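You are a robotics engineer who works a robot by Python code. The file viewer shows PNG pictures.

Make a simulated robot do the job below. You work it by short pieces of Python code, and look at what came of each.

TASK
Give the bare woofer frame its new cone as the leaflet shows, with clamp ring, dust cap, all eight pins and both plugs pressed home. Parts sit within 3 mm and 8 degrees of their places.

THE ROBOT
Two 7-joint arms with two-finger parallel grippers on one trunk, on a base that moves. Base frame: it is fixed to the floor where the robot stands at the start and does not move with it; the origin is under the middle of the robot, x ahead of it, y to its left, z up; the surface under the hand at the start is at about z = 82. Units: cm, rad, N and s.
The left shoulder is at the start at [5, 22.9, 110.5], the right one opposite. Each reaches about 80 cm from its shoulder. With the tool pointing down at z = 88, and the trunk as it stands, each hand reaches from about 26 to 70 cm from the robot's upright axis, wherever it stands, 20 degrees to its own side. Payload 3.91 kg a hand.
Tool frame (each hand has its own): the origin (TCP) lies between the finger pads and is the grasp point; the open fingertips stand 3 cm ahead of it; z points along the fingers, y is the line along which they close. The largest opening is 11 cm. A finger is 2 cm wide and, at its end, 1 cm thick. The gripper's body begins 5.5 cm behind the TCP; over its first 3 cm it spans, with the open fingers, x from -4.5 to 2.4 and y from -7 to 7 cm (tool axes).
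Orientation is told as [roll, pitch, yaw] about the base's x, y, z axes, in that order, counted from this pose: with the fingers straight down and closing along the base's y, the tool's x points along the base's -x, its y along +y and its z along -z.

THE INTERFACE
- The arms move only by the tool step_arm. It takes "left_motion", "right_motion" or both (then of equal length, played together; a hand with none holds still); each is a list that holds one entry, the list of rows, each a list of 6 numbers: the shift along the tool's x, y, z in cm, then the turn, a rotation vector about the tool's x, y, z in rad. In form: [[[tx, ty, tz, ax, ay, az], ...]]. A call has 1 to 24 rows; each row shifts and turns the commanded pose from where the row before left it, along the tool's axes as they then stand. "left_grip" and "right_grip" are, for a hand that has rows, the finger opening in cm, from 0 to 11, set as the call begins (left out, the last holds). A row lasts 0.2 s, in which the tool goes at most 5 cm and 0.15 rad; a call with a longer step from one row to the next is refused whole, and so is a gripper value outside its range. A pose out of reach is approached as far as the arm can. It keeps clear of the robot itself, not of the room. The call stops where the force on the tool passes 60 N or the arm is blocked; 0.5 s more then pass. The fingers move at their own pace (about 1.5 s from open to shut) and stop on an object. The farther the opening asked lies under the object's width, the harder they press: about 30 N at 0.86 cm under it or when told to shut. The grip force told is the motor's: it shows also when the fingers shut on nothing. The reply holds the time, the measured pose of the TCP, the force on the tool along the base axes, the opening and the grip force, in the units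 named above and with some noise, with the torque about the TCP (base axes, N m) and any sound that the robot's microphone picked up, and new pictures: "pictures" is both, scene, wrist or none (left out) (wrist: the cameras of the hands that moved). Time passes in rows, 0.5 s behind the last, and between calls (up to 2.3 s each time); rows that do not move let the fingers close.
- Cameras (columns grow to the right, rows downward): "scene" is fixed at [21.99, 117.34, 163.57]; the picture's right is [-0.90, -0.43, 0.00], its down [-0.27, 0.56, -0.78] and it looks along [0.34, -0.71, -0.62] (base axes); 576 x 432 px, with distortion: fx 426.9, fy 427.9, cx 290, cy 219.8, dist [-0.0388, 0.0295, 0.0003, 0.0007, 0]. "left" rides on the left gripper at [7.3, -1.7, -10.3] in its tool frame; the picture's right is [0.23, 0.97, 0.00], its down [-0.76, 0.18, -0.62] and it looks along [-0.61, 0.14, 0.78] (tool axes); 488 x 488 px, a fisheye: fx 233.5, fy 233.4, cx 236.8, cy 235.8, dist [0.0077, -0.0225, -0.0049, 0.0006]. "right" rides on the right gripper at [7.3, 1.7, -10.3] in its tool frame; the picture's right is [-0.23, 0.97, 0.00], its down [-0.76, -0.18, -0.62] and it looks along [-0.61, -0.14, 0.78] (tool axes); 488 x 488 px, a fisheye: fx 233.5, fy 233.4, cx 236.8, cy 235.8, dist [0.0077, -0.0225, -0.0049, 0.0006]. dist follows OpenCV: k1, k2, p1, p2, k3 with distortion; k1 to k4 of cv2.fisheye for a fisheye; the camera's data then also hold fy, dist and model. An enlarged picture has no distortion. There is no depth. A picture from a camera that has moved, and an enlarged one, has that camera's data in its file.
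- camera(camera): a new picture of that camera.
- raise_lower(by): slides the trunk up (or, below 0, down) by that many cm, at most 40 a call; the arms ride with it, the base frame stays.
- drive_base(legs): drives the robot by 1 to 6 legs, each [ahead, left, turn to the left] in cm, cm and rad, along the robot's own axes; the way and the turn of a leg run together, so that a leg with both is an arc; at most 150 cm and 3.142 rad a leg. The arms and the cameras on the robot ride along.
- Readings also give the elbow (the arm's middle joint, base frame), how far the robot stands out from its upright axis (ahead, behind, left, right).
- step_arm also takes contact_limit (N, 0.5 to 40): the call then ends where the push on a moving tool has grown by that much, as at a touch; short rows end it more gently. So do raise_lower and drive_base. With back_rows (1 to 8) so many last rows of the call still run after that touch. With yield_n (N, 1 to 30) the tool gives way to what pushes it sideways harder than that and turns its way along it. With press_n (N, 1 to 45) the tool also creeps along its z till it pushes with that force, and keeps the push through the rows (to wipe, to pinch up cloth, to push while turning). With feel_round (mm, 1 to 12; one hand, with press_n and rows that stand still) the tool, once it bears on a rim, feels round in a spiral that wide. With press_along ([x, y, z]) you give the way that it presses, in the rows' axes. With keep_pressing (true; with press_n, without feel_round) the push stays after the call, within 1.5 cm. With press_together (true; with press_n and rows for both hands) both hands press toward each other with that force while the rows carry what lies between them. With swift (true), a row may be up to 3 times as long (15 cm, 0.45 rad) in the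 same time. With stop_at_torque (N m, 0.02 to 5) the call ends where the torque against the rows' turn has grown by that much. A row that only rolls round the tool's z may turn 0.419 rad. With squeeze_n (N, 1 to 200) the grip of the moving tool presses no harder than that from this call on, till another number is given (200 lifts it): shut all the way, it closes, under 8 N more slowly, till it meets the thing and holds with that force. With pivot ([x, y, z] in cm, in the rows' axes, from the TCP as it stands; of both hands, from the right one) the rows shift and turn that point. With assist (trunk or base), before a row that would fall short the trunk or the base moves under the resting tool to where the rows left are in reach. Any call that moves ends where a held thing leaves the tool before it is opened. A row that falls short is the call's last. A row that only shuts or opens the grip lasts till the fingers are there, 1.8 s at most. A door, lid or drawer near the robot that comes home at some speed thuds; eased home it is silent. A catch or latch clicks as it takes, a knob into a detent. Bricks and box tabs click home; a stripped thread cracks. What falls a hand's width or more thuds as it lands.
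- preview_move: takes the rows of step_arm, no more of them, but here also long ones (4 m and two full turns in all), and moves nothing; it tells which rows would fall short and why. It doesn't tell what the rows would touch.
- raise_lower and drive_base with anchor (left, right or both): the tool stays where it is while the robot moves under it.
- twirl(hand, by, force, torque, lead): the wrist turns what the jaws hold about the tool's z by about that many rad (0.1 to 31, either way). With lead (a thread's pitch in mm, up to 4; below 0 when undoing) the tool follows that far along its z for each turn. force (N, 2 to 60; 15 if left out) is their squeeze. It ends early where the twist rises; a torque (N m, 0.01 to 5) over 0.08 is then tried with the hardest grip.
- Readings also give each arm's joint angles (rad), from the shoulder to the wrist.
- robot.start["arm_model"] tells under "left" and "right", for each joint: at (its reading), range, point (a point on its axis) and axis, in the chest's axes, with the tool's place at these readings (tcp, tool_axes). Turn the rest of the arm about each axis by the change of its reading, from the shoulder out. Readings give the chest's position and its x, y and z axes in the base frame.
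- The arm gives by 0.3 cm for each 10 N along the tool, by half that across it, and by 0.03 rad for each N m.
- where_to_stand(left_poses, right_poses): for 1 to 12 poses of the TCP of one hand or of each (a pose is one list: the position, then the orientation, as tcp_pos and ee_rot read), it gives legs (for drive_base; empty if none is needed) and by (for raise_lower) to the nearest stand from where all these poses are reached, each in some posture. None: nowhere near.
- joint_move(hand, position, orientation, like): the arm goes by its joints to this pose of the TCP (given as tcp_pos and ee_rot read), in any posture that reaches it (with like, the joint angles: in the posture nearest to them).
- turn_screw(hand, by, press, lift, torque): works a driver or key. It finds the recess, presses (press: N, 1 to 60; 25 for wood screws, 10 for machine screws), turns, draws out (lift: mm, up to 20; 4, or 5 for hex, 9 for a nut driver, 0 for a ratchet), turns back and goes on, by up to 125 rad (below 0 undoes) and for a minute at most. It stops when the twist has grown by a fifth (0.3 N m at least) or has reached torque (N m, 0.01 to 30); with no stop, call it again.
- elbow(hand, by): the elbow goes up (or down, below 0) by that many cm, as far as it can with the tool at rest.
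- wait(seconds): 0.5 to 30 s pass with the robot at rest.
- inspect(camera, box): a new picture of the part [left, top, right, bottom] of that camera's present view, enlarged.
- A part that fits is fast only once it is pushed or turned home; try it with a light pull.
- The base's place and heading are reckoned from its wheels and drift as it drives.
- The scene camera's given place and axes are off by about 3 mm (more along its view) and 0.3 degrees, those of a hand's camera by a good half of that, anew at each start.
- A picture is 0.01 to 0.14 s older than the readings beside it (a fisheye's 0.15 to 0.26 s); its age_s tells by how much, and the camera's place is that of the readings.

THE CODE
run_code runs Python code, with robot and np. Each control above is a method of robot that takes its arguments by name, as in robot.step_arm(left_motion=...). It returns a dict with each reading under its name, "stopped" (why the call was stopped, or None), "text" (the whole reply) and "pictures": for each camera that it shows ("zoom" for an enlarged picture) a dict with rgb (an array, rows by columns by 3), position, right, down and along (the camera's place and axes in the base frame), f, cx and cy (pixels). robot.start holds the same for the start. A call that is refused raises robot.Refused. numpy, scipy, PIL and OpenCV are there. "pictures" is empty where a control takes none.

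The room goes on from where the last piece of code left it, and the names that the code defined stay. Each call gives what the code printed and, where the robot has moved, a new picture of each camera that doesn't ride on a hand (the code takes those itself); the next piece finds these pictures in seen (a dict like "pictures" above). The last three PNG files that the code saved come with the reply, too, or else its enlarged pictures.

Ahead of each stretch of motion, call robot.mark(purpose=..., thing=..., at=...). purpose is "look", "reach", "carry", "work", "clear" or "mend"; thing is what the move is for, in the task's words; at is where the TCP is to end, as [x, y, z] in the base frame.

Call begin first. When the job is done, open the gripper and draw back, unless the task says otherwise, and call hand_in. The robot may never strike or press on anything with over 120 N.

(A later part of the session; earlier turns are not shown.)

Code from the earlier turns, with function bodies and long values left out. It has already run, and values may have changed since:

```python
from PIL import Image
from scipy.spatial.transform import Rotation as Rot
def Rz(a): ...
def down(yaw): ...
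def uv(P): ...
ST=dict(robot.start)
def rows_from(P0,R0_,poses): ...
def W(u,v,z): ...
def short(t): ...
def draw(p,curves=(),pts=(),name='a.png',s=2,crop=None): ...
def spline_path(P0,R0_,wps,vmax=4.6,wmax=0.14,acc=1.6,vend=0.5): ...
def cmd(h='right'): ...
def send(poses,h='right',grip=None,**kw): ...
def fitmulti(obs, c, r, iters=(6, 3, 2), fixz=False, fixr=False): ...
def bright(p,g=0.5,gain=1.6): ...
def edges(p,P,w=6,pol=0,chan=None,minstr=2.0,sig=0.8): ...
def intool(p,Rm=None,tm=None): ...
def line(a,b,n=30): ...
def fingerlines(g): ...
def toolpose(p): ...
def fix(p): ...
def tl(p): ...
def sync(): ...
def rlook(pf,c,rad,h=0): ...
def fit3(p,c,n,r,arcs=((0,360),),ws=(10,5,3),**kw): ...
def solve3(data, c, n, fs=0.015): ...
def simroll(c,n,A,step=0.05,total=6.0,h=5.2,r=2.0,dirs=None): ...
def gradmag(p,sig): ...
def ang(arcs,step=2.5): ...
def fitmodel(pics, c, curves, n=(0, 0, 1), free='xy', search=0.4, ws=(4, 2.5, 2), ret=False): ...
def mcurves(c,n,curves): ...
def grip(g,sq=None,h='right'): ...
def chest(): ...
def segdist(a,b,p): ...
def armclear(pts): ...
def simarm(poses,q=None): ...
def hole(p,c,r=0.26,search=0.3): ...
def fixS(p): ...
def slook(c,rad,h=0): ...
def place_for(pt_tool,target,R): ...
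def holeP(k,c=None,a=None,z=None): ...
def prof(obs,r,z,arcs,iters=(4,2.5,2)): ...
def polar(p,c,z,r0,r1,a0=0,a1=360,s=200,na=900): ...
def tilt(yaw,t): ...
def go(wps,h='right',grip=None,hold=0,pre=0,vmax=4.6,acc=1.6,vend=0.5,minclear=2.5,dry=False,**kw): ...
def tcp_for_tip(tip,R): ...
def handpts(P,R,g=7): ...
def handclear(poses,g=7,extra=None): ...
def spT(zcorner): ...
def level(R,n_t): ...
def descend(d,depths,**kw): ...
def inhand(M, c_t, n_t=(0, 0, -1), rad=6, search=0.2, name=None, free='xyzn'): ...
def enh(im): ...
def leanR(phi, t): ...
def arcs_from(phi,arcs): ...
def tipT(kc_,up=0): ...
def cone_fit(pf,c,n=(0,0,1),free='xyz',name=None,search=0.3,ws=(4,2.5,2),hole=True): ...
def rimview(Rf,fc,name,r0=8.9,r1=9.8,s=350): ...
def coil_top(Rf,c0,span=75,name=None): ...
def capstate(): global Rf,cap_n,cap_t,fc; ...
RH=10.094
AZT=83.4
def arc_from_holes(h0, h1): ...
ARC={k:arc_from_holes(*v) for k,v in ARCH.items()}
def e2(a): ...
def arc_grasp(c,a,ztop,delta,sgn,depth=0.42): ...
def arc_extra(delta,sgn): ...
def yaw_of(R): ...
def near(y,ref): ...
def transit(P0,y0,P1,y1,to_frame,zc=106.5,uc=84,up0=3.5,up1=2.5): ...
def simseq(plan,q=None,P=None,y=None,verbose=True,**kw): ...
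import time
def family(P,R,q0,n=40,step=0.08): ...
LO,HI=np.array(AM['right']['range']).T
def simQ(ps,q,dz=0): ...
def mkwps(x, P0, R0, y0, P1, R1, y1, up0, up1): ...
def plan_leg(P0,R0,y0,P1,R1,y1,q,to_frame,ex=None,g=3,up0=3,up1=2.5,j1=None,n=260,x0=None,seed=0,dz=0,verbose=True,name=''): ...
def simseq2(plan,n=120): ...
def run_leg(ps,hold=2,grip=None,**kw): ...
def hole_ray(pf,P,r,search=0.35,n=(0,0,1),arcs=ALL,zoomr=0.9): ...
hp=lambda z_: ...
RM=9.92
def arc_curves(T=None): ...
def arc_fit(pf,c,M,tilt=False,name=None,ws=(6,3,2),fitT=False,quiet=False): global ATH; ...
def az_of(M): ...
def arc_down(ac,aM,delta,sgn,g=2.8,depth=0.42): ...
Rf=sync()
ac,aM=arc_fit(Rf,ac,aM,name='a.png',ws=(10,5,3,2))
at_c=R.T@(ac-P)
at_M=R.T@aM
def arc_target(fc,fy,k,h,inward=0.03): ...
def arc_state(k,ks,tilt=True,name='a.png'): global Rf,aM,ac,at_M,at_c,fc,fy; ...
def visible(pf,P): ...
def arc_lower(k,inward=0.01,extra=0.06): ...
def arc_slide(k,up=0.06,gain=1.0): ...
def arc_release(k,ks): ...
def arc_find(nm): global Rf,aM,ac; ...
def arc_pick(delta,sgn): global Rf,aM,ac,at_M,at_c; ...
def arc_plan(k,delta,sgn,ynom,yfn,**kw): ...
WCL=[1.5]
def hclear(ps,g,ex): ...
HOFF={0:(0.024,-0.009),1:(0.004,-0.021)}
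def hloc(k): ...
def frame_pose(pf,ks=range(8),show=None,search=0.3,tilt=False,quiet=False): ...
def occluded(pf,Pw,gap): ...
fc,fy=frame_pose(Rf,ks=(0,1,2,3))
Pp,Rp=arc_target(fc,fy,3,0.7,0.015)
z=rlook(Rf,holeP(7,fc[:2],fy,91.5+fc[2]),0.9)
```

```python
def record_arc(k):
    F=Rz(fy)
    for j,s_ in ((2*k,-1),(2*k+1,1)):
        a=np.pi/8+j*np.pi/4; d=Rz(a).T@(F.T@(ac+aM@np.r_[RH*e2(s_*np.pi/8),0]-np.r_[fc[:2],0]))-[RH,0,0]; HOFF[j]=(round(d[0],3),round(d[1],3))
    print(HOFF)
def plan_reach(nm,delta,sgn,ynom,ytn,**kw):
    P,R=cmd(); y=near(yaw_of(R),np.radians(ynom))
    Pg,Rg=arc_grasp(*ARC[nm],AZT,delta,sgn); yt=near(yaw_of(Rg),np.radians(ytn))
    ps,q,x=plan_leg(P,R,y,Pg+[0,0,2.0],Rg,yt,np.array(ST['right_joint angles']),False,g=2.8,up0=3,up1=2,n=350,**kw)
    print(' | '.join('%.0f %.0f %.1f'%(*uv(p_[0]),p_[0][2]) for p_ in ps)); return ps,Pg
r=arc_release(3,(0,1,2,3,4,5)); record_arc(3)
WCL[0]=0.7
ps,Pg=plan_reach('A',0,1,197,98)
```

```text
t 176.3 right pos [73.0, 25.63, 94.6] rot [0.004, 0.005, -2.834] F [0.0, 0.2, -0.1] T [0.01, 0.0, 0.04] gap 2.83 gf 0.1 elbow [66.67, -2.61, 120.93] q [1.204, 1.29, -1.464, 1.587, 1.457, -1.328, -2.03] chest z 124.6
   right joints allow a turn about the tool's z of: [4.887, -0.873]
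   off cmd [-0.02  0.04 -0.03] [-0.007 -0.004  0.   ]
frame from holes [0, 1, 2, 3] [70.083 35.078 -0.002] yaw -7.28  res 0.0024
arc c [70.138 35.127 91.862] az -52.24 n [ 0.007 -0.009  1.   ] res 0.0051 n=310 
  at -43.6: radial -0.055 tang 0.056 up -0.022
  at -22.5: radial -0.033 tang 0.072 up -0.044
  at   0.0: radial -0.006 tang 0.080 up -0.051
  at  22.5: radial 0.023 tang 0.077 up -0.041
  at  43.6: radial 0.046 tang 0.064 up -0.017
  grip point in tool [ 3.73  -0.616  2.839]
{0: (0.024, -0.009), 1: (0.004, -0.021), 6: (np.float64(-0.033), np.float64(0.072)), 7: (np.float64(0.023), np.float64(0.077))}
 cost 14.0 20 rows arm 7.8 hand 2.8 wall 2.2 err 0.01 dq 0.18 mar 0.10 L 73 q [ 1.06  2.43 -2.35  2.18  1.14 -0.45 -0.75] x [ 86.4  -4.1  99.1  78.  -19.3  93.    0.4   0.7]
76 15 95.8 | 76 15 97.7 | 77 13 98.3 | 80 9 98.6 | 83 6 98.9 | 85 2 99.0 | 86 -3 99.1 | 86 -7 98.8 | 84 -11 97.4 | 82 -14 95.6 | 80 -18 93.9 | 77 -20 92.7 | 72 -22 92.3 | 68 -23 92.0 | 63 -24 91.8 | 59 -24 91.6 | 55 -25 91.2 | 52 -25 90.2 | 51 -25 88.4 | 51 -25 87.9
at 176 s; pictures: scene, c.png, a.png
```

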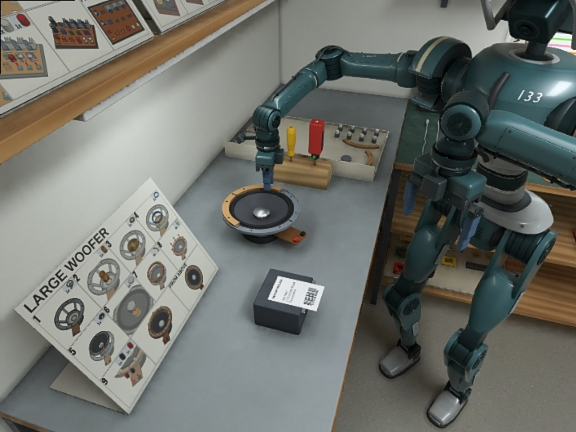

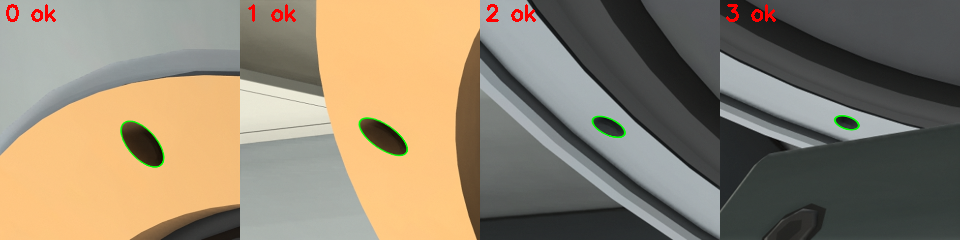

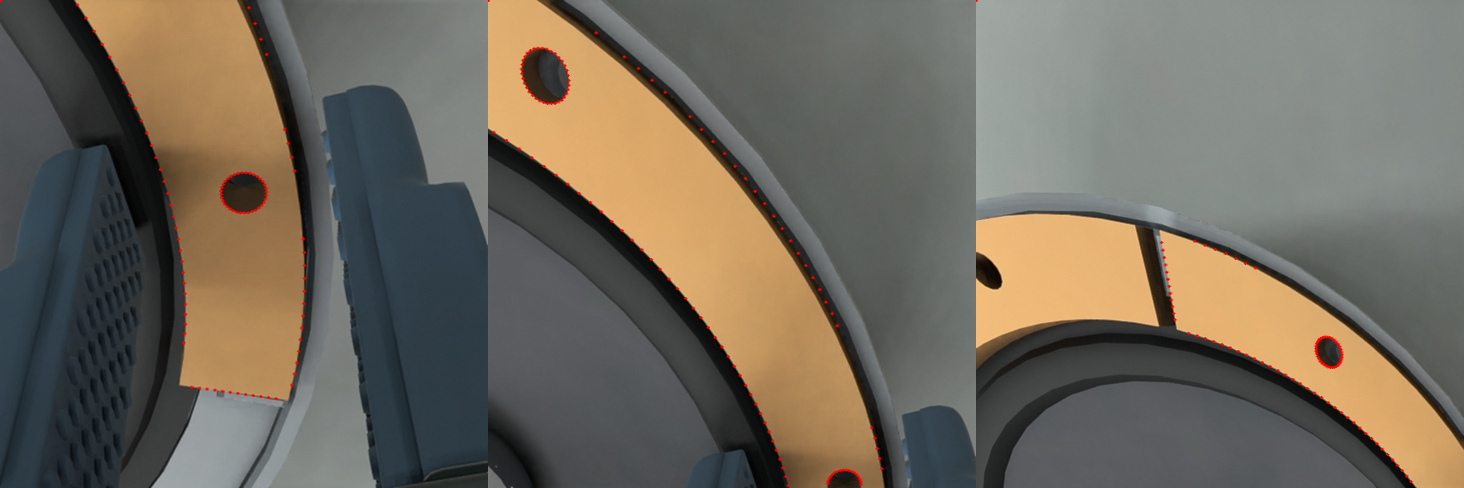

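```python
robot.mark(purpose='reach',thing='arc',at=Pg.tolist())
r=run_leg(ps); arc_find('A')
def foot(delta,sgn,g=2.8):
    Pg,Rg=arc_grasp(ac[:2],az_of(aM),ac[2],delta,sgn)
    return Pg,np.vstack([Pg+np.array([[x_,y_,2.95] for x_ in np.linspace(-1,1,9) for y_ in (s_*g/2,s_*(g/2+1))])@Rg.T for s_ in (-1,1)])
Pg,fing=foot(0,1); z=rlook(Rf,Pg-[0,0,2.5],5); draw(z,[fing,fing+[0,0,0.8]],[],'c.png')
```

```text
t 180.9 right pos [54.89, -17.01, 87.86] rot [-0.005, 0.0, 1.719] F [0.2, 0.6, -0.2] T [0.0, -0.01, 0.02] gap 2.83 gf 0.0 elbow [49.57, -24.39, 135.19] q [0.92, 2.335, -2.321, 2.19, 1.045, -0.328, -0.571] chest z 124.3
   left_mean force: [-0.22, 0.04, 0.3]
   right_mean force: [0.21, 0.12, 0.08]
   right joints allow a turn about the tool's z of: [3.84, -5.061]
   off cmd [ 0.28  0.35 -0.07] [ 0.001 -0.005  0.004]
arc c [ 64.388 -15.878  83.362] az -171.47 n [0. 0. 1.] res 0.0049 n=323
at 181 s; pictures: scene, b.png, a.png, c.png
```

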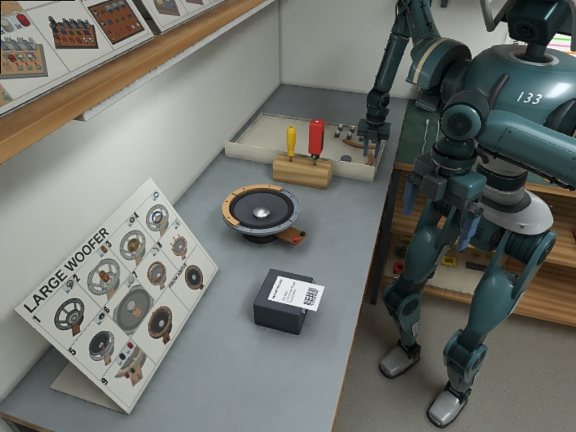

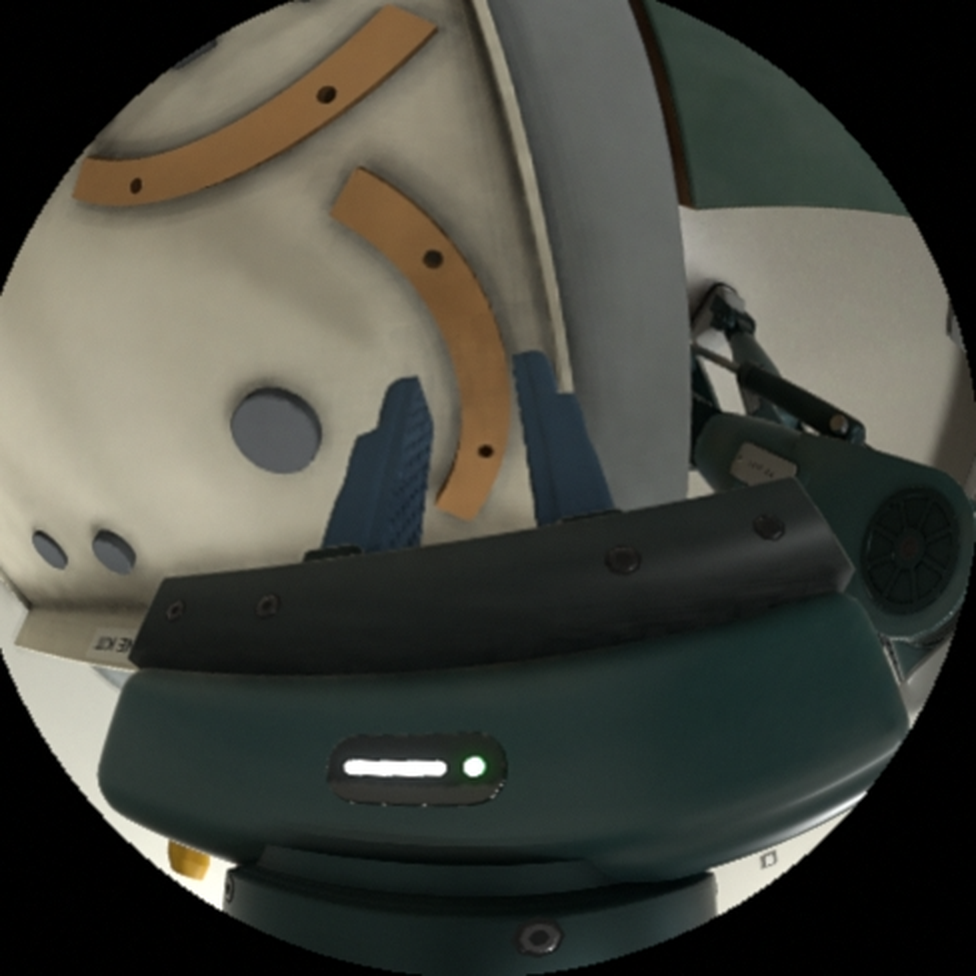

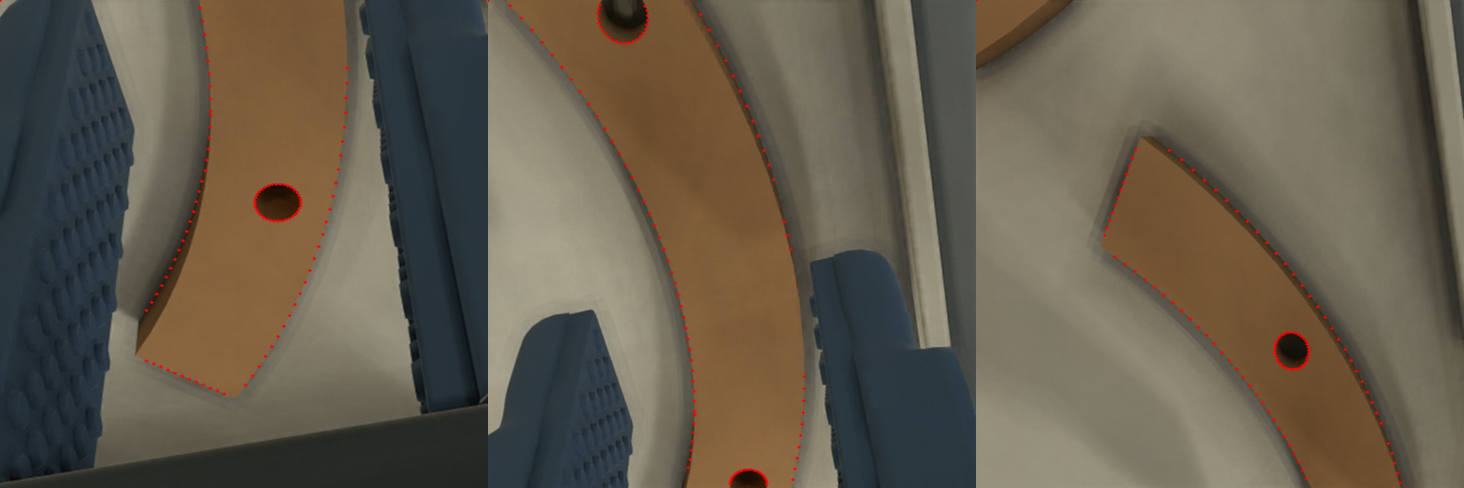

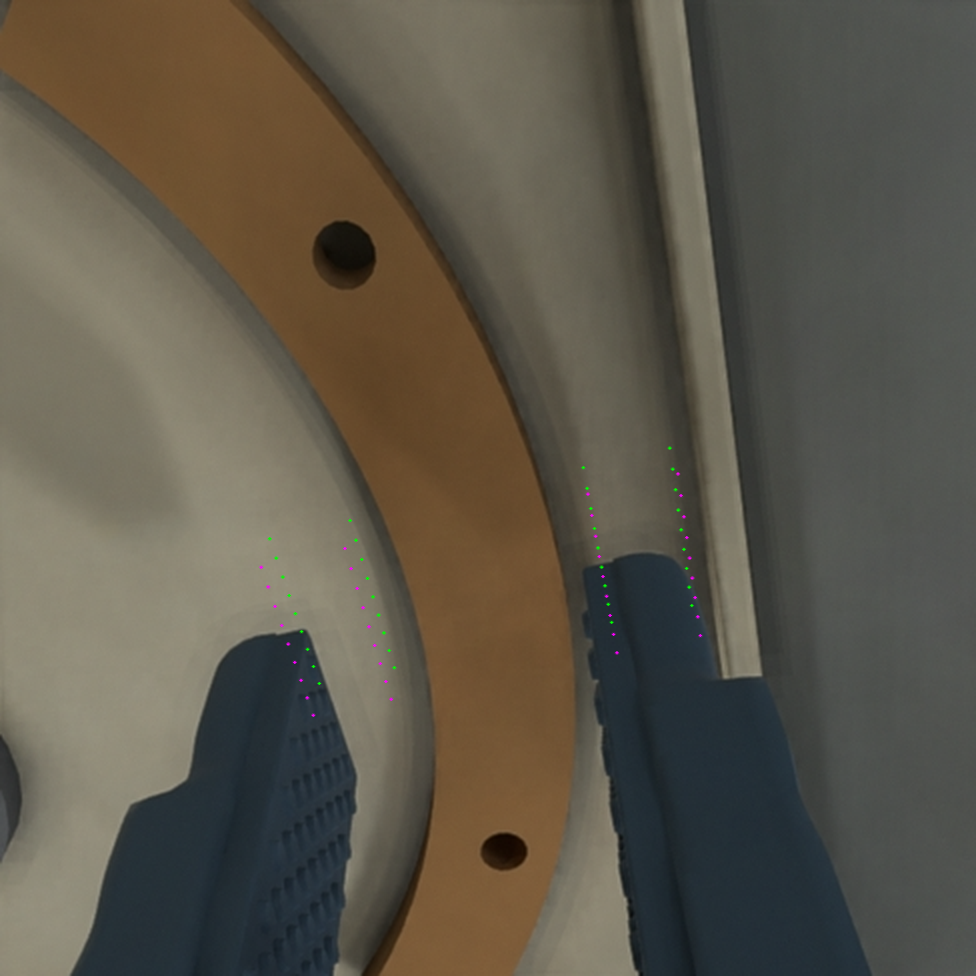

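```python
Pg,Rg=arc_grasp(ac[:2],az_of(aM),ac[2],0,1); P,R=cmd(); print(Pg-P)
ps=[(P+(Pg+[0,0,1.2]-P)*f_,Rg) for f_ in (0.6,1,1,1)]
print(robot.preview_move(right_motion=[rows_from(P,R,ps+[(Pg,Rg)])])['text'][:300])
r=send(ps,grip=2.45,contact_limit=3)
Rf=sync(); ac,aM=arc_fit(Rf,ac,aM,ws=(14,6,3,2)); P,R=cmd(); print((R.T@(ac+aM@[RM,0,0]-P)).round(3))
Pg,fing=foot(0,1,2.45); z=rlook(Rf,Pg-[0,0,2.5],4); draw(z,[fing,fing+[0,0,0.8]],[],'c.png')
```

```text
[-0.224 -0.345 -1.981]
every row is in reach
t 181.8 right pos [54.43, -17.61, 86.99] rot [0.004, 0.0, 1.713] F [-0.8, 0.7, 0.6] T [-0.01, 0.04, 0.0] gap 2.43 gf 0.0 elbow [49.8, -24.46, 134.56] q [0.944, 2.318, -2.36, 2.164, 1.033, -0.319, -0.562] chest z 124.3
   left_mean force: [-0.11, -0.11, 0.25]
   right_mean force: [-0.09, 0.02, 0.05]
   right joints allow a turn about the tool's z of: [3.84, -5.061]
   off cmd [-0.15 -0.26 -0.1 ] [-0.001  0.004 -0.007]
arc c [ 64.338 -15.93   83.324] az -171.43 n [0. 0. 1.] res 0.0048 n=309 
[-0.192  0.029  3.745]
at 182 s; pictures: scene, c.png
```

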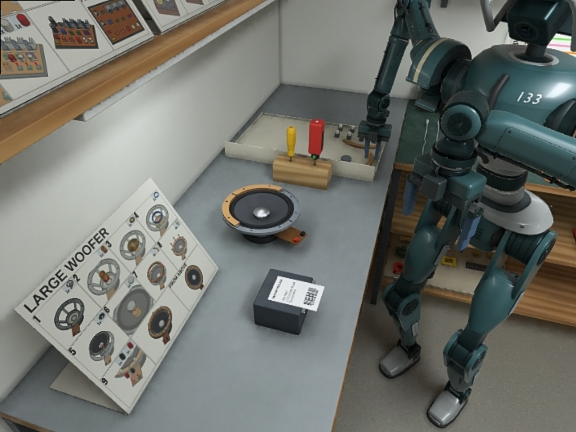

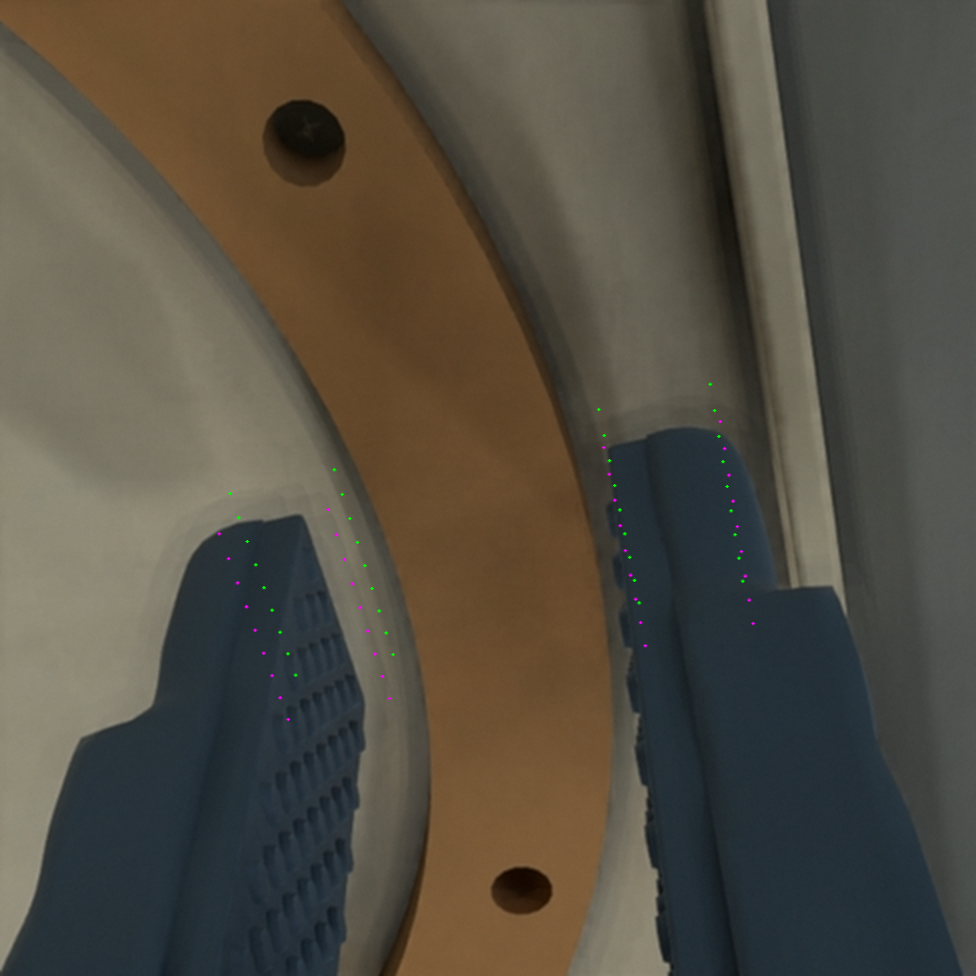

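```python
arc_down.__defaults__=(2.45,0.42)
if arc_pick(0,1):
    WCL[0]=1.0; ps,Pp=arc_plan(2,0,1,98,127,j1=1.25)
```

```text
t 183.2 right pos [54.56, -17.42, 85.93] rot [0.003, 0.001, 1.72] F [0.1, -0.5, -0.1] T [-0.03, 0.01, -0.01] gap 2.43 gf 0.1 elbow [49.55, -24.89, 133.5] q [1.005, 2.306, -2.402, 2.147, 0.986, -0.34, -0.536] chest z 124.3
   left_mean force: [-0.18, 0.08, 0.43]
   right_mean force: [-0.29, 0.18, 0.05]
   right joints allow a turn about the tool's z of: [3.84, -4.887]
   off cmd [ 0.03 -0.01  0.08] [-0.001  0.003 -0.   ]
arc c [ 64.359 -15.865  83.397] az -171.51 n [0. 0. 1.] res 0.0048 n=320 
grip point in tool [ 0.011 -0.092  2.58 ] yaw err 0.16
t 184.2 right pos [54.56, -17.42, 85.94] rot [0.003, 0.001, 1.72] F [0.1, 0.1, 0.7] T [-0.02, 0.0, 0.02] gap 1.75 gf 17.6 elbow [49.55, -24.89, 133.5] q [1.004, 2.306, -2.402, 2.147, 0.986, -0.34, -0.538] chest z 124.3
   left_mean force: [-0.16, 0.09, 0.1]
   right_mean force: [0.12, 0.31, 0.1]
   right joints allow a turn about the tool's z of: [3.84, -4.887]
   off cmd [ 0.1  -0.09 -0.04] [-0.001  0.001 -0.002]
arc c [ 64.297 -15.98   83.388] az -171.99 n [0. 0. 1.] res 0.0035 n=232 
grip point [ 0.032 -0.014  2.59 ]
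 cost 35.5 22 rows arm 3.0 hand 2.6 wall 1.8 err 0.02 dq 0.53 mar 0.22 L 85 q [ 0.86  1.15 -1.    1.86  1.29 -1.56 -0.49] x [ 85.7 -17.3  96.4  83.7  -6.1  99.3   0.4   0.8]
51 -25 87.2 | 51 -25 90.0 | 55 -25 91.9 | 60 -25 92.8 | 64 -24 93.3 | 68 -24 93.8 | 73 -23 94.2 | 77 -22 94.6 | 81 -21 95.1 | 85 -18 96.0 | 86 -14 97.5 | 85 -10 98.7 | 84 -6 99.3 | 82 -2 99.3 | 80 2 99.2 | 77 6 99.1 | 74 9 99.0 | 72 13 98.8 | 69 16 98.5 | 67 19 97.9 | 66 20 96.4 | 66 20 95.9
at 184 s; pictures: scene, a.png
```

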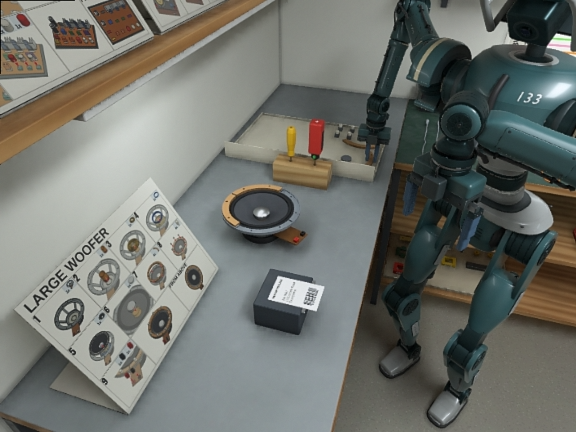

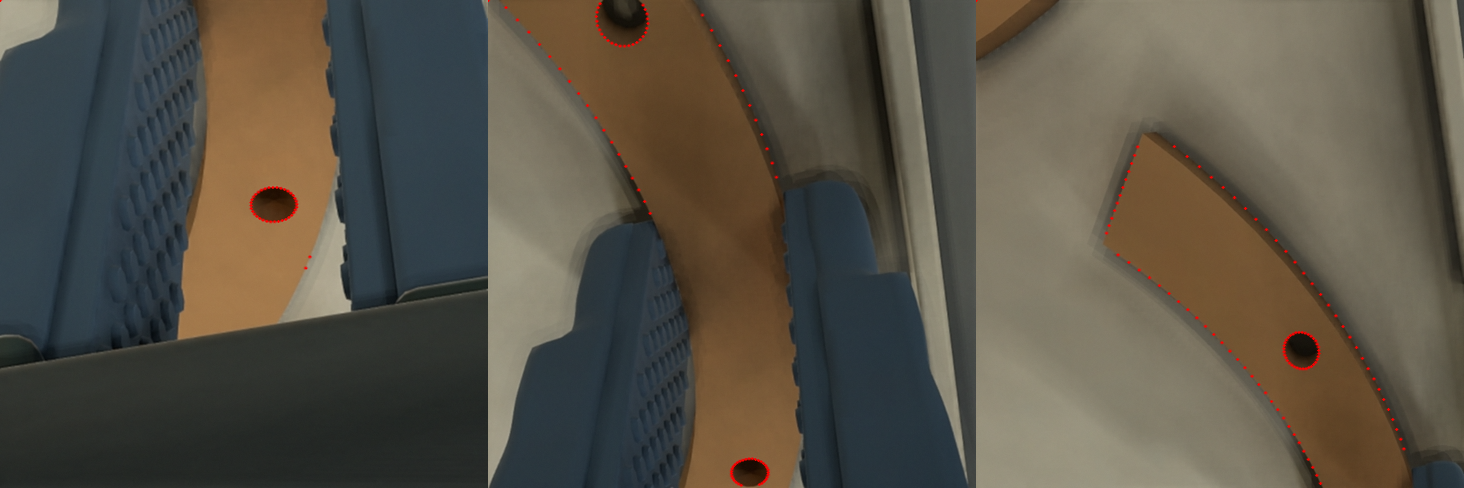

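```python
def mkwps2(x,P0,R0,y0,P1,R1,y1,up0,up1,to_frame):
    # x: 3 mid points, 3 yaw fractions, lean (2) at the mid point nearest the tray
    m=[W(*x[0:3]),W(*x[3:6]),W(*x[6:9])]; f=[0,x[9],x[10],x[11],1,1]
    pts=[P0+[0,0,up0]]+m+[P1+[0,0,up1],P1]
    l0=Rot.from_matrix(down(y0).T@R0).as_rotvec(); l1=Rot.from_matrix(down(y1).T@R1).as_rotvec(); g=[0,0.25,0.5,0.75,1,1]
    w=[0,1,0.6,0.2,0,0] if to_frame else [0,0.2,0.6,1,0,0]
    return [(p,Rot.from_rotvec([x[12]*ww,x[13]*ww,0]).as_matrix()@down(y0+(y1-y0)*ff)@Rot.from_rotvec(l0+(l1-l0)*gg).as_matrix()) for p,ff,gg,ww in zip(pts,f,g,w)]
def plan_leg(P0,R0,y0,P1,R1,y1,q,to_frame,ex=None,g=3,up0=3,up1=2.5,j1=None,n=400,x0=None,seed=0,dz=0,verbose=True,name='',maxrows=22,lean0=(0,0)):
    rng=np.random.default_rng(seed)
    if x0 is None:
        T=np.array(uv(P0 if to_frame else P1)); a=[*(0.5*T+0.5*np.array([80,-19])),95.5]; b=[85,-12,99.5]; c=[84,3,100.5]
        x0=np.array((a+b+c if to_frame else c+b+a)+[0.25,0.5,0.75,*lean0],float)
    def ev(x):
        ps=spline_path(P0,R0,mkwps2(x,P0,R0,y0,P1,R1,y1,up0,up1,to_frame)); Q,mn,em=simQ(ps,q,dz); hc,wc=hclear(ps,g,ex)
        PP=np.array([P0]+[p[0] for p in ps]); D=np.diff(PP,axis=0); L=np.linalg.norm(D,axis=1).sum(); bend=(np.diff(D,axis=0)**2).sum()
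        dq=np.abs(np.diff(np.vstack([q,Q]),axis=0)).max(); mar=np.minimum(Q-LO,HI-Q); mar[:,3]+=0.1; s6=np.abs(Q[:,5]).min(); s6e=min(abs(q[5]),abs(Q[-1,5]),0.5)
        c=0.1*L+0.25*len(ps)+0.05*bend+3*max(0,4.5-mn)**2+6*max(0,2.8-hc)**2+6*max(0,2.0-wc)**2+30*max(0,em-0.05)+300*max(0,0.14-mar.min())**2+200*max(0,dq-0.24)**2+5*max(0,len(ps)-maxrows)+100*max(0,s6e-0.03-s6)**2+15*(x[12]**2+x[13]**2)
        if to_frame: c+=25*max(0,(j1 or 1.3)-Q[-1,0])**2+10*max(0,Q[-1,0]-1.7)**2
        else: c+=25*(Q[-1,0]-(j1 or 1.2))**2
        ff=np.r_[0,x[9:12],1]; c+=40*np.maximum(0,-np.diff(ff)).sum()
        return c,ps,Q,(mn,hc,wc,em,dq,mar.min(),s6,L)
    best=ev(x0); bx=x0; sg=np.array([3,3,2]*3+[0.12]*3+[0.08,0.08]); s=1.0
    for i in range(n):
        x=bx+s*sg*rng.normal(size=14)*(rng.random(14)<0.3); r_=ev(x)
        if r_[0]<best[0]: best,bx=r_,x; s=min(s*1.2,1.3)
        else: s=max(s*0.98,0.2)
    c,ps,Q,inf=best
    if verbose: print(name,'cost %.1f'%c,len(ps),'rows arm %.1f hand %.1f wall %.1f err %.2f dq %.2f mar %.2f s6 %.2f L %.0f'%inf,'q',Q[-1].round(2),'lean',bx[12:].round(2),'yawf',bx[9:12].round(2))
    return ps,Q[-1],bx
t0=time.time()
res_=[arc_plan(2,0,1,98,127,j1=1.2,lean0=l,seed=i) for i,l in enumerate([(0,0),(0.15,0),(-0.15,0),(0,0.15),(0,-0.15)])]; print(time.time()-t0)
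```

```text
cost 38.6 22 rows arm 4.8 hand 4.0 wall 2.6 err 0.02 dq 0.55 mar 0.21 s6 0.23 L 88 q [ 1.02  1.19 -1.21  1.86  1.34 -1.49 -0.48] lean [0.  0.3] yawf [0.   0.73 0.78]
51 -25 87.3 | 52 -25 90.1 | 56 -25 91.8 | 60 -25 92.5 | 65 -24 93.1 | 69 -24 93.7 | 74 -23 94.7 | 78 -21 96.2 | 81 -19 97.8 | 85 -17 99.3 | 88 -13 100.7 | 88 -9 101.3 | 86 -5 101.7 | 83 -1 101.9 | 80 3 102.0 | 77 7 101.8 | 75 10 101.4 | 72 13 100.8 | 69 17 99.9 | 66 19 98.3 | 66 20 96.4 | 66 20 95.9
 cost 21.3 22 rows arm 4.5 hand 2.4 wall 1.5 err 0.01 dq 0.21 mar 0.16 s6 0.32 L 87 q [ 0.99  1.18 -1.16  1.86  1.33 -1.5  -0.48] lean [-0.16 -0.22] yawf [0.01 0.17 0.82]
51 -25 87.3 | 51 -25 89.8 | 55 -25 90.9 | 60 -24 91.5 | 64 -23 92.5 | 69 -22 93.7 | 73 -21 95.0 | 77 -20 96.4 | 81 -18 97.7 | 85 -16 99.0 | 88 -13 99.7 | 88 -8 99.4 | 86 -4 98.9 | 85 0 98.3 | 83 4 97.7 | 80 8 97.3 | 77 12 97.1 | 74 15 97.2 | 70 17 97.3 | 67 19 97.4 | 66 20 96.4 | 66 20 95.9
 cost 18.3 22 rows arm 4.4 hand 2.8 wall 2.1 err 0.01 dq 0.24 mar 0.13 s6 0.31 L 83 q [ 0.99  1.18 -1.16  1.86  1.33 -1.5  -0.48] lean [-0.23 -0.19] yawf [0.01 0.29 0.7 ]
51 -25 87.2 | 51 -25 89.7 | 54 -25 91.1 | 58 -24 92.1 | 62 -23 93.4 | 66 -22 94.7 | 70 -21 96.0 | 75 -20 97.3 | 79 -19 98.5 | 82 -17 99.6 | 85 -14 100.3 | 85 -9 100.1 | 84 -5 99.5 | 82 -1 98.9 | 80 2 98.3 | 77 6 97.8 | 75 10 97.7 | 72 13 97.6 | 69 17 97.6 | 66 19 97.5 | 66 20 96.4 | 66 20 95.9
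 cost 46.3 22 rows arm 4.3 hand 2.8 wall 1.8 err 0.01 dq 0.61 mar 0.22 s6 0.24 L 87 q [ 0.98  1.18 -1.15  1.86  1.33 -1.5  -0.48] lean [0.01 0.1 ] yawf [0.43 0.69 0.97]
51 -25 87.3 | 52 -25 90.0 | 56 -25 91.4 | 60 -26 91.9 | 65 -26 92.4 | 69 -26 93.0 | 74 -25 94.1 | 77 -22 95.1 | 81 -19 96.0 | 84 -16 96.8 | 86 -12 97.5 | 88 -8 97.9 | 88 -3 97.6 | 86 0 96.7 | 83 4 96.7 | 80 7 96.8 | 77 10 96.9 | 73 14 97.0 | 70 17 97.2 | 67 19 97.3 | 66 20 96.4 | 66 20 95.9
 cost 33.9 23 rows arm 3.8 hand 2.8 wall 1.9 err 0.02 dq 0.36 mar 0.21 s6 0.10 L 92 q [ 0.92  1.17 -1.09  1.86  1.31 -1.53 -0.49] lean [ 0.06 -0.07] yawf [0.36 0.79 0.81]
51 -25 87.3 | 51 -25 90.1 | 55 -24 92.1 | 60 -23 93.0 | 64 -23 93.7 | 69 -22 94.3 | 73 -22 95.0 | 78 -22 95.5 | 82 -23 95.9 | 87 -23 96.5 | 88 -19 97.6 | 87 -15 98.3 | 85 -11 98.8 | 84 -6 99.3 | 83 -2 99.6 | 81 2 99.7 | 78 6 99.6 | 75 10 99.5 | 72 13 99.2 | 69 16 98.8 | 67 19 98.0 | 66 20 96.4 | 66 20 95.9
154.25103664398193
at 184 s; pictures: none, as the robot has not moved
```

```python
ps,Pp=res_[2]
robot.mark(purpose='carry',thing='arc',at=(Pp-[0,0,1.5]).tolist())
r=run_leg(ps)
Image.fromarray(sync()['rgb']).resize((976,976),Image.LANCZOS).save('b.png')
arc_state(2,(0,1,2,3,6,7)); print(simarm([cmd()])[1])
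```

```text
t 189.1 right pos [62.35, 29.05, 95.57] rot [0.0, -0.002, 2.238] F [0.2, 0.4, -0.2] T [0.01, -0.01, -0.06] gap 1.75 gf 17.7 elbow [66.09, -0.68, 116.66] q [0.951, 1.176, -1.119, 1.868, 1.319, -1.513, -0.48] chest z 124.1
   left_mean force: [-0.19, -0.07, 0.27]
   right_mean force: [0.31, -0.4, -0.3]
   right joints allow a turn about the tool's z of: [3.491, -2.443]
   off cmd [ 0.   -0.06 -0.32] [ 0.003 -0.001 -0.002]
frame from holes [0, 1, 6, 7] [70.136 35.15  -0.062] yaw -7.34  res 0.0097
arc c [70.146 35.161 93.228] az -142.39 n [-0.009 -0.009  1.   ] res 0.0035 n=231 
  at -43.6: radial -0.009 tang -0.022 up 1.407
  at -22.5: radial -0.013 tang -0.018 up 1.376
  at   0.0: radial -0.016 tang -0.012 up 1.361
  at  22.5: radial -0.016 tang -0.006 up 1.365
  at  43.6: radial -0.014 tang -0.001 up 1.386
  grip point in tool [ 0.047 -0.008  2.586]
3.864161184749324
at 189 s; pictures: scene, b.png, c.png, a.png
```

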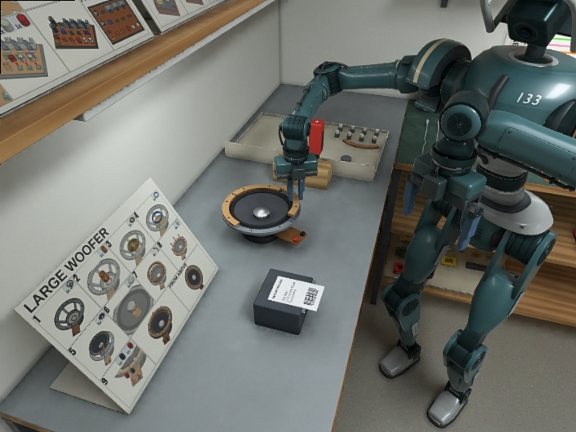

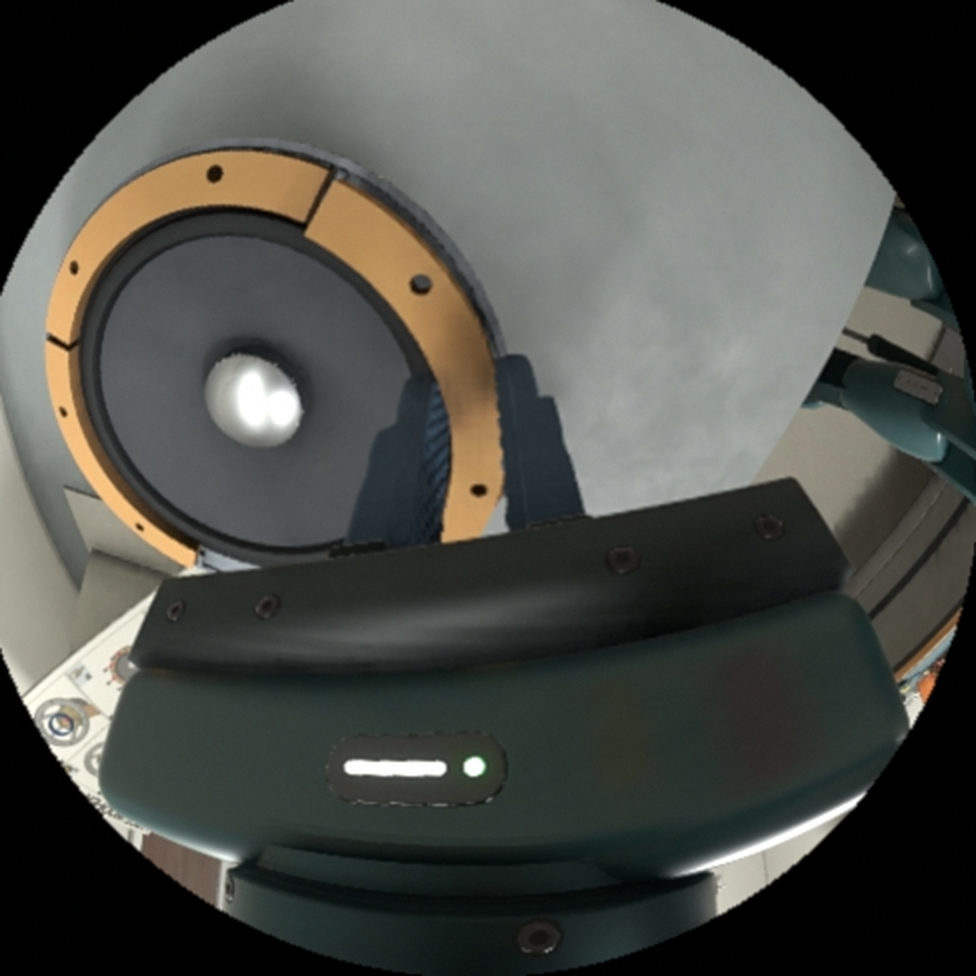

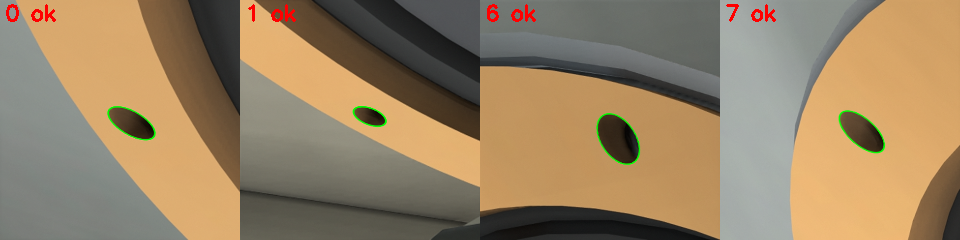

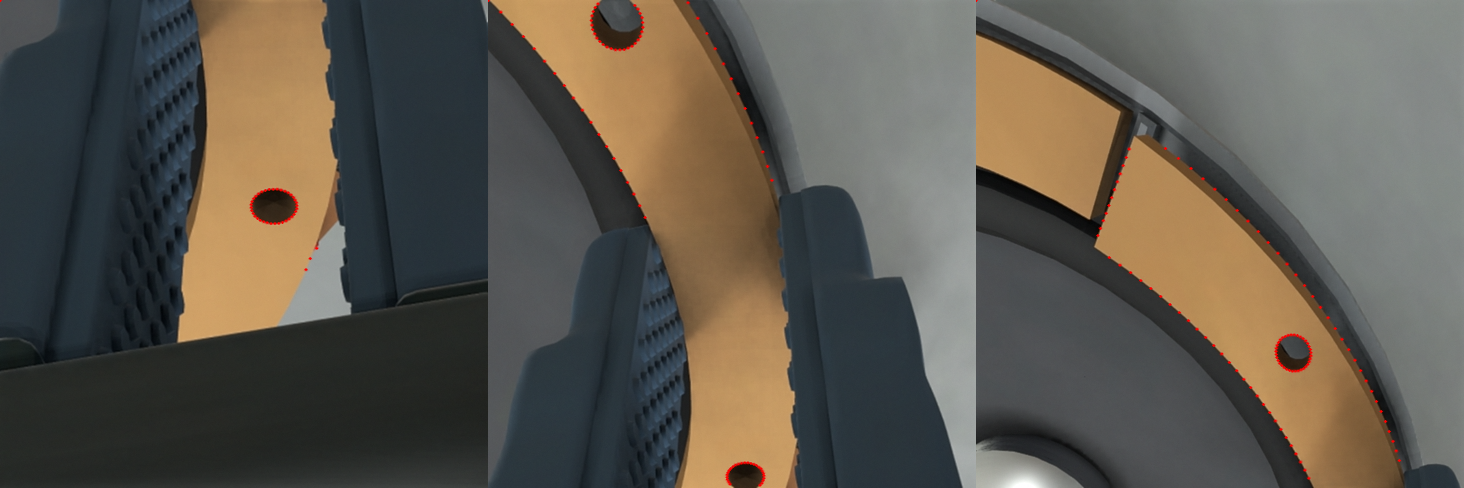

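```python
def arc_lower(k,inward=0.01,extra=0.02):
    Pp,Rp=arc_target(fc,fy,k,0,inward); P,R=cmd(); h=P[2]-Pp[2]
    Rp=Rz(near(yaw_of(Rp)-yaw_of(R),0))@R; gp=at_c+at_M@[RM,0,0]
    phi=fy+np.pi/4+k*np.pi/2; Pp=np.r_[fc[:2]+(RM-inward)*e2(phi),91.8+fc[2]]-Rp@gp
    zs=[z_ for z_ in (1.15,0.8,0.55,0.35,0.2,0.08) if z_<h-0.08]+[-extra]*3
    return send([(Pp+[0,0,z_],Rp) for z_ in zs],contact_limit=2.5)
r=arc_lower(2,inward=0.015); arc_state(2,(0,1,2,3,6,7))
z=rlook(Rf,holeP(5,fc[:2],fy,91.5+fc[2]),0.9); Image.fromarray(bright(z)['rgb']).resize((700,700),Image.LANCZOS).save('b.png')
```

```text
t 191.1 right pos [62.33, 28.93, 94.42] rot [0.002, -0.002, 2.238] F [0.8, -0.7, -0.2] T [-0.02, -0.04, 0.01] gap 1.75 gf 17.8 elbow [66.22, -0.57, 116.75] q [0.929, 1.168, -1.129, 1.852, 1.3, -1.485, -0.485] chest z 124.1
   left_mean force: [0.16, -0.25, 0.14]
   right_mean force: [-0.01, 0.12, -0.14]
   right joints allow a turn about the tool's z of: [3.491, -2.443]
   off cmd [ 0.06 -0.19  0.12] [-0.002 -0.001 -0.001]
frame from holes [0, 1, 6, 7] [70.167 35.18  -0.04 ] yaw -7.24  res 0.0101
arc c [70.212 35.244 92.049] az -142.32 n [-0.017 -0.019  1.   ] res 0.0047 n=226 
  at -43.6: radial -0.040 tang -0.083 up 0.135
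  at -22.5: radial -0.063 tang -0.064 up 0.070
  at   0.0: radial -0.078 tang -0.036 up 0.033
  at  22.5: radial -0.081 tang -0.005 up 0.035
  at  43.6: radial -0.072 tang 0.024 up 0.072
  grip point in tool [ 0.044 -0.011  2.605]
at 191 s; pictures: scene, c.png, a.png, b.png
```

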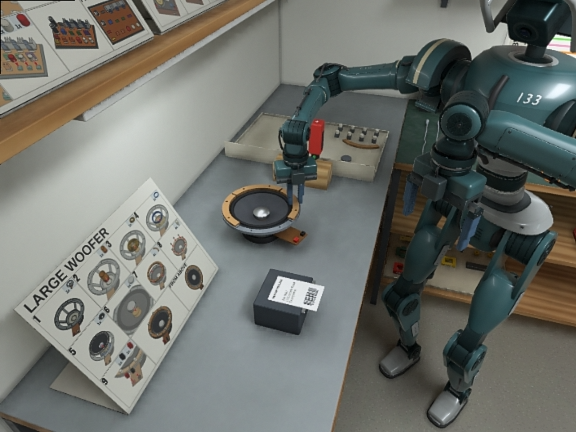

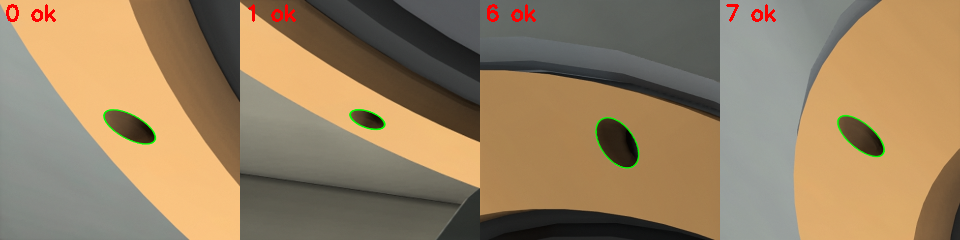

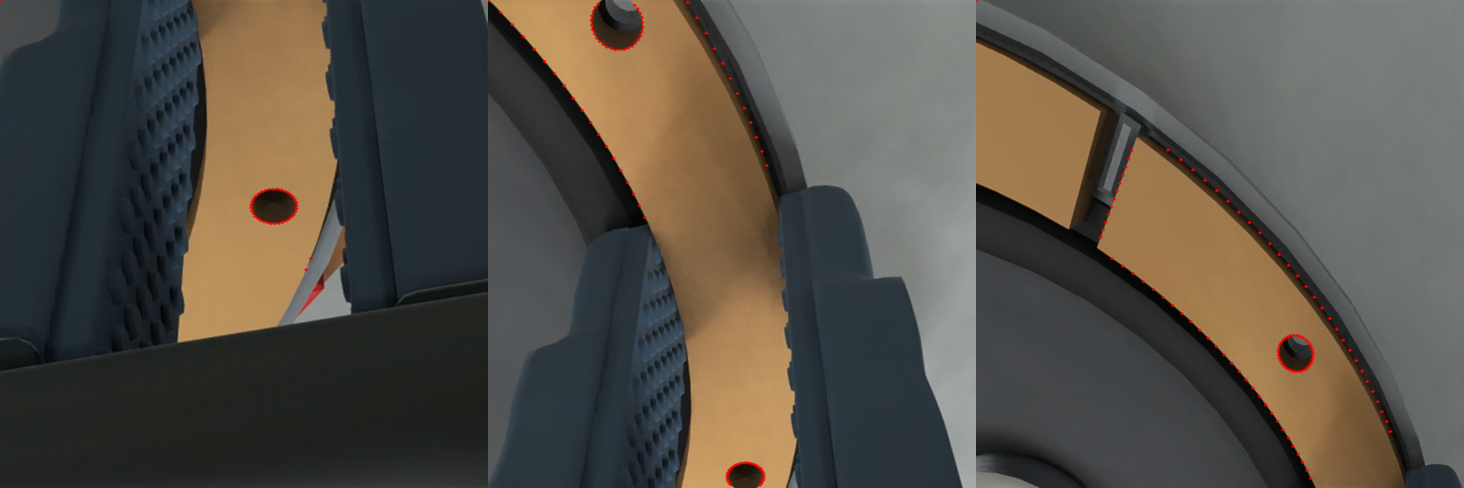

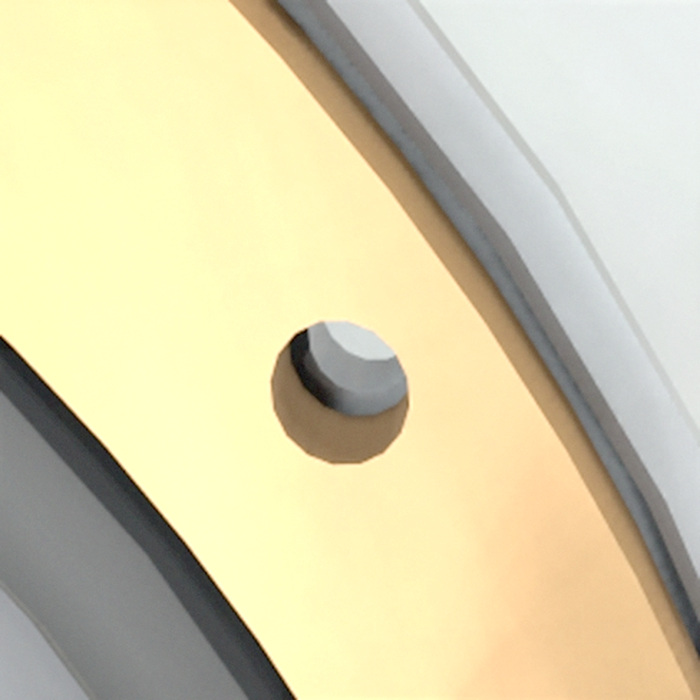

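```python
P,R=cmd(); phi=fy+np.pi/4+np.pi; d=np.r_[0.07*e2(phi)+0.03*e2(phi+np.pi/2),-0.02]
r=send([(P+d,R)]*3); arc_state(2,(0,1,2,3,6,7))
z=rlook(Rf,holeP(5,fc[:2],fy,91.5+fc[2]),0.9); Image.fromarray(bright(z)['rgb']).resize((700,700),Image.LANCZOS).save('b.png')
```

```text
t 191.8 right pos [62.33, 28.93, 94.43] rot [0.0, -0.002, 2.238] F [0.7, 0.0, 0.2] T [0.01, 0.0, -0.02] gap 1.75 gf 17.9 elbow [66.22, -0.57, 116.75] q [0.929, 1.168, -1.129, 1.852, 1.302, -1.485, -0.485] chest z 124.1
   left_mean force: [0.15, 0.19, 0.28]
   right_mean force: [0.15, 0.04, -0.13]
   right joints allow a turn about the tool's z of: [3.491, -2.443]
   off cmd [ 0.03 -0.21  0.05] [-0.001 -0.004 -0.001]
frame from holes [0, 1, 6, 7] [70.168 35.179 -0.037] yaw -7.25  res 0.0101
arc c [70.214 35.246 92.061] az -142.33 n [-0.017 -0.019  1.   ] res 0.0046 n=228 
  at -43.6: radial -0.040 tang -0.086 up 0.144
  at -22.5: radial -0.065 tang -0.067 up 0.078
  at   0.0: radial -0.081 tang -0.038 up 0.040
  at  22.5: radial -0.084 tang -0.005 up 0.042
  at  43.6: radial -0.075 tang 0.024 up 0.079
  grip point in tool [ 0.043 -0.011  2.606]
at 192 s; pictures: scene, c.png, a.png, b.png
```

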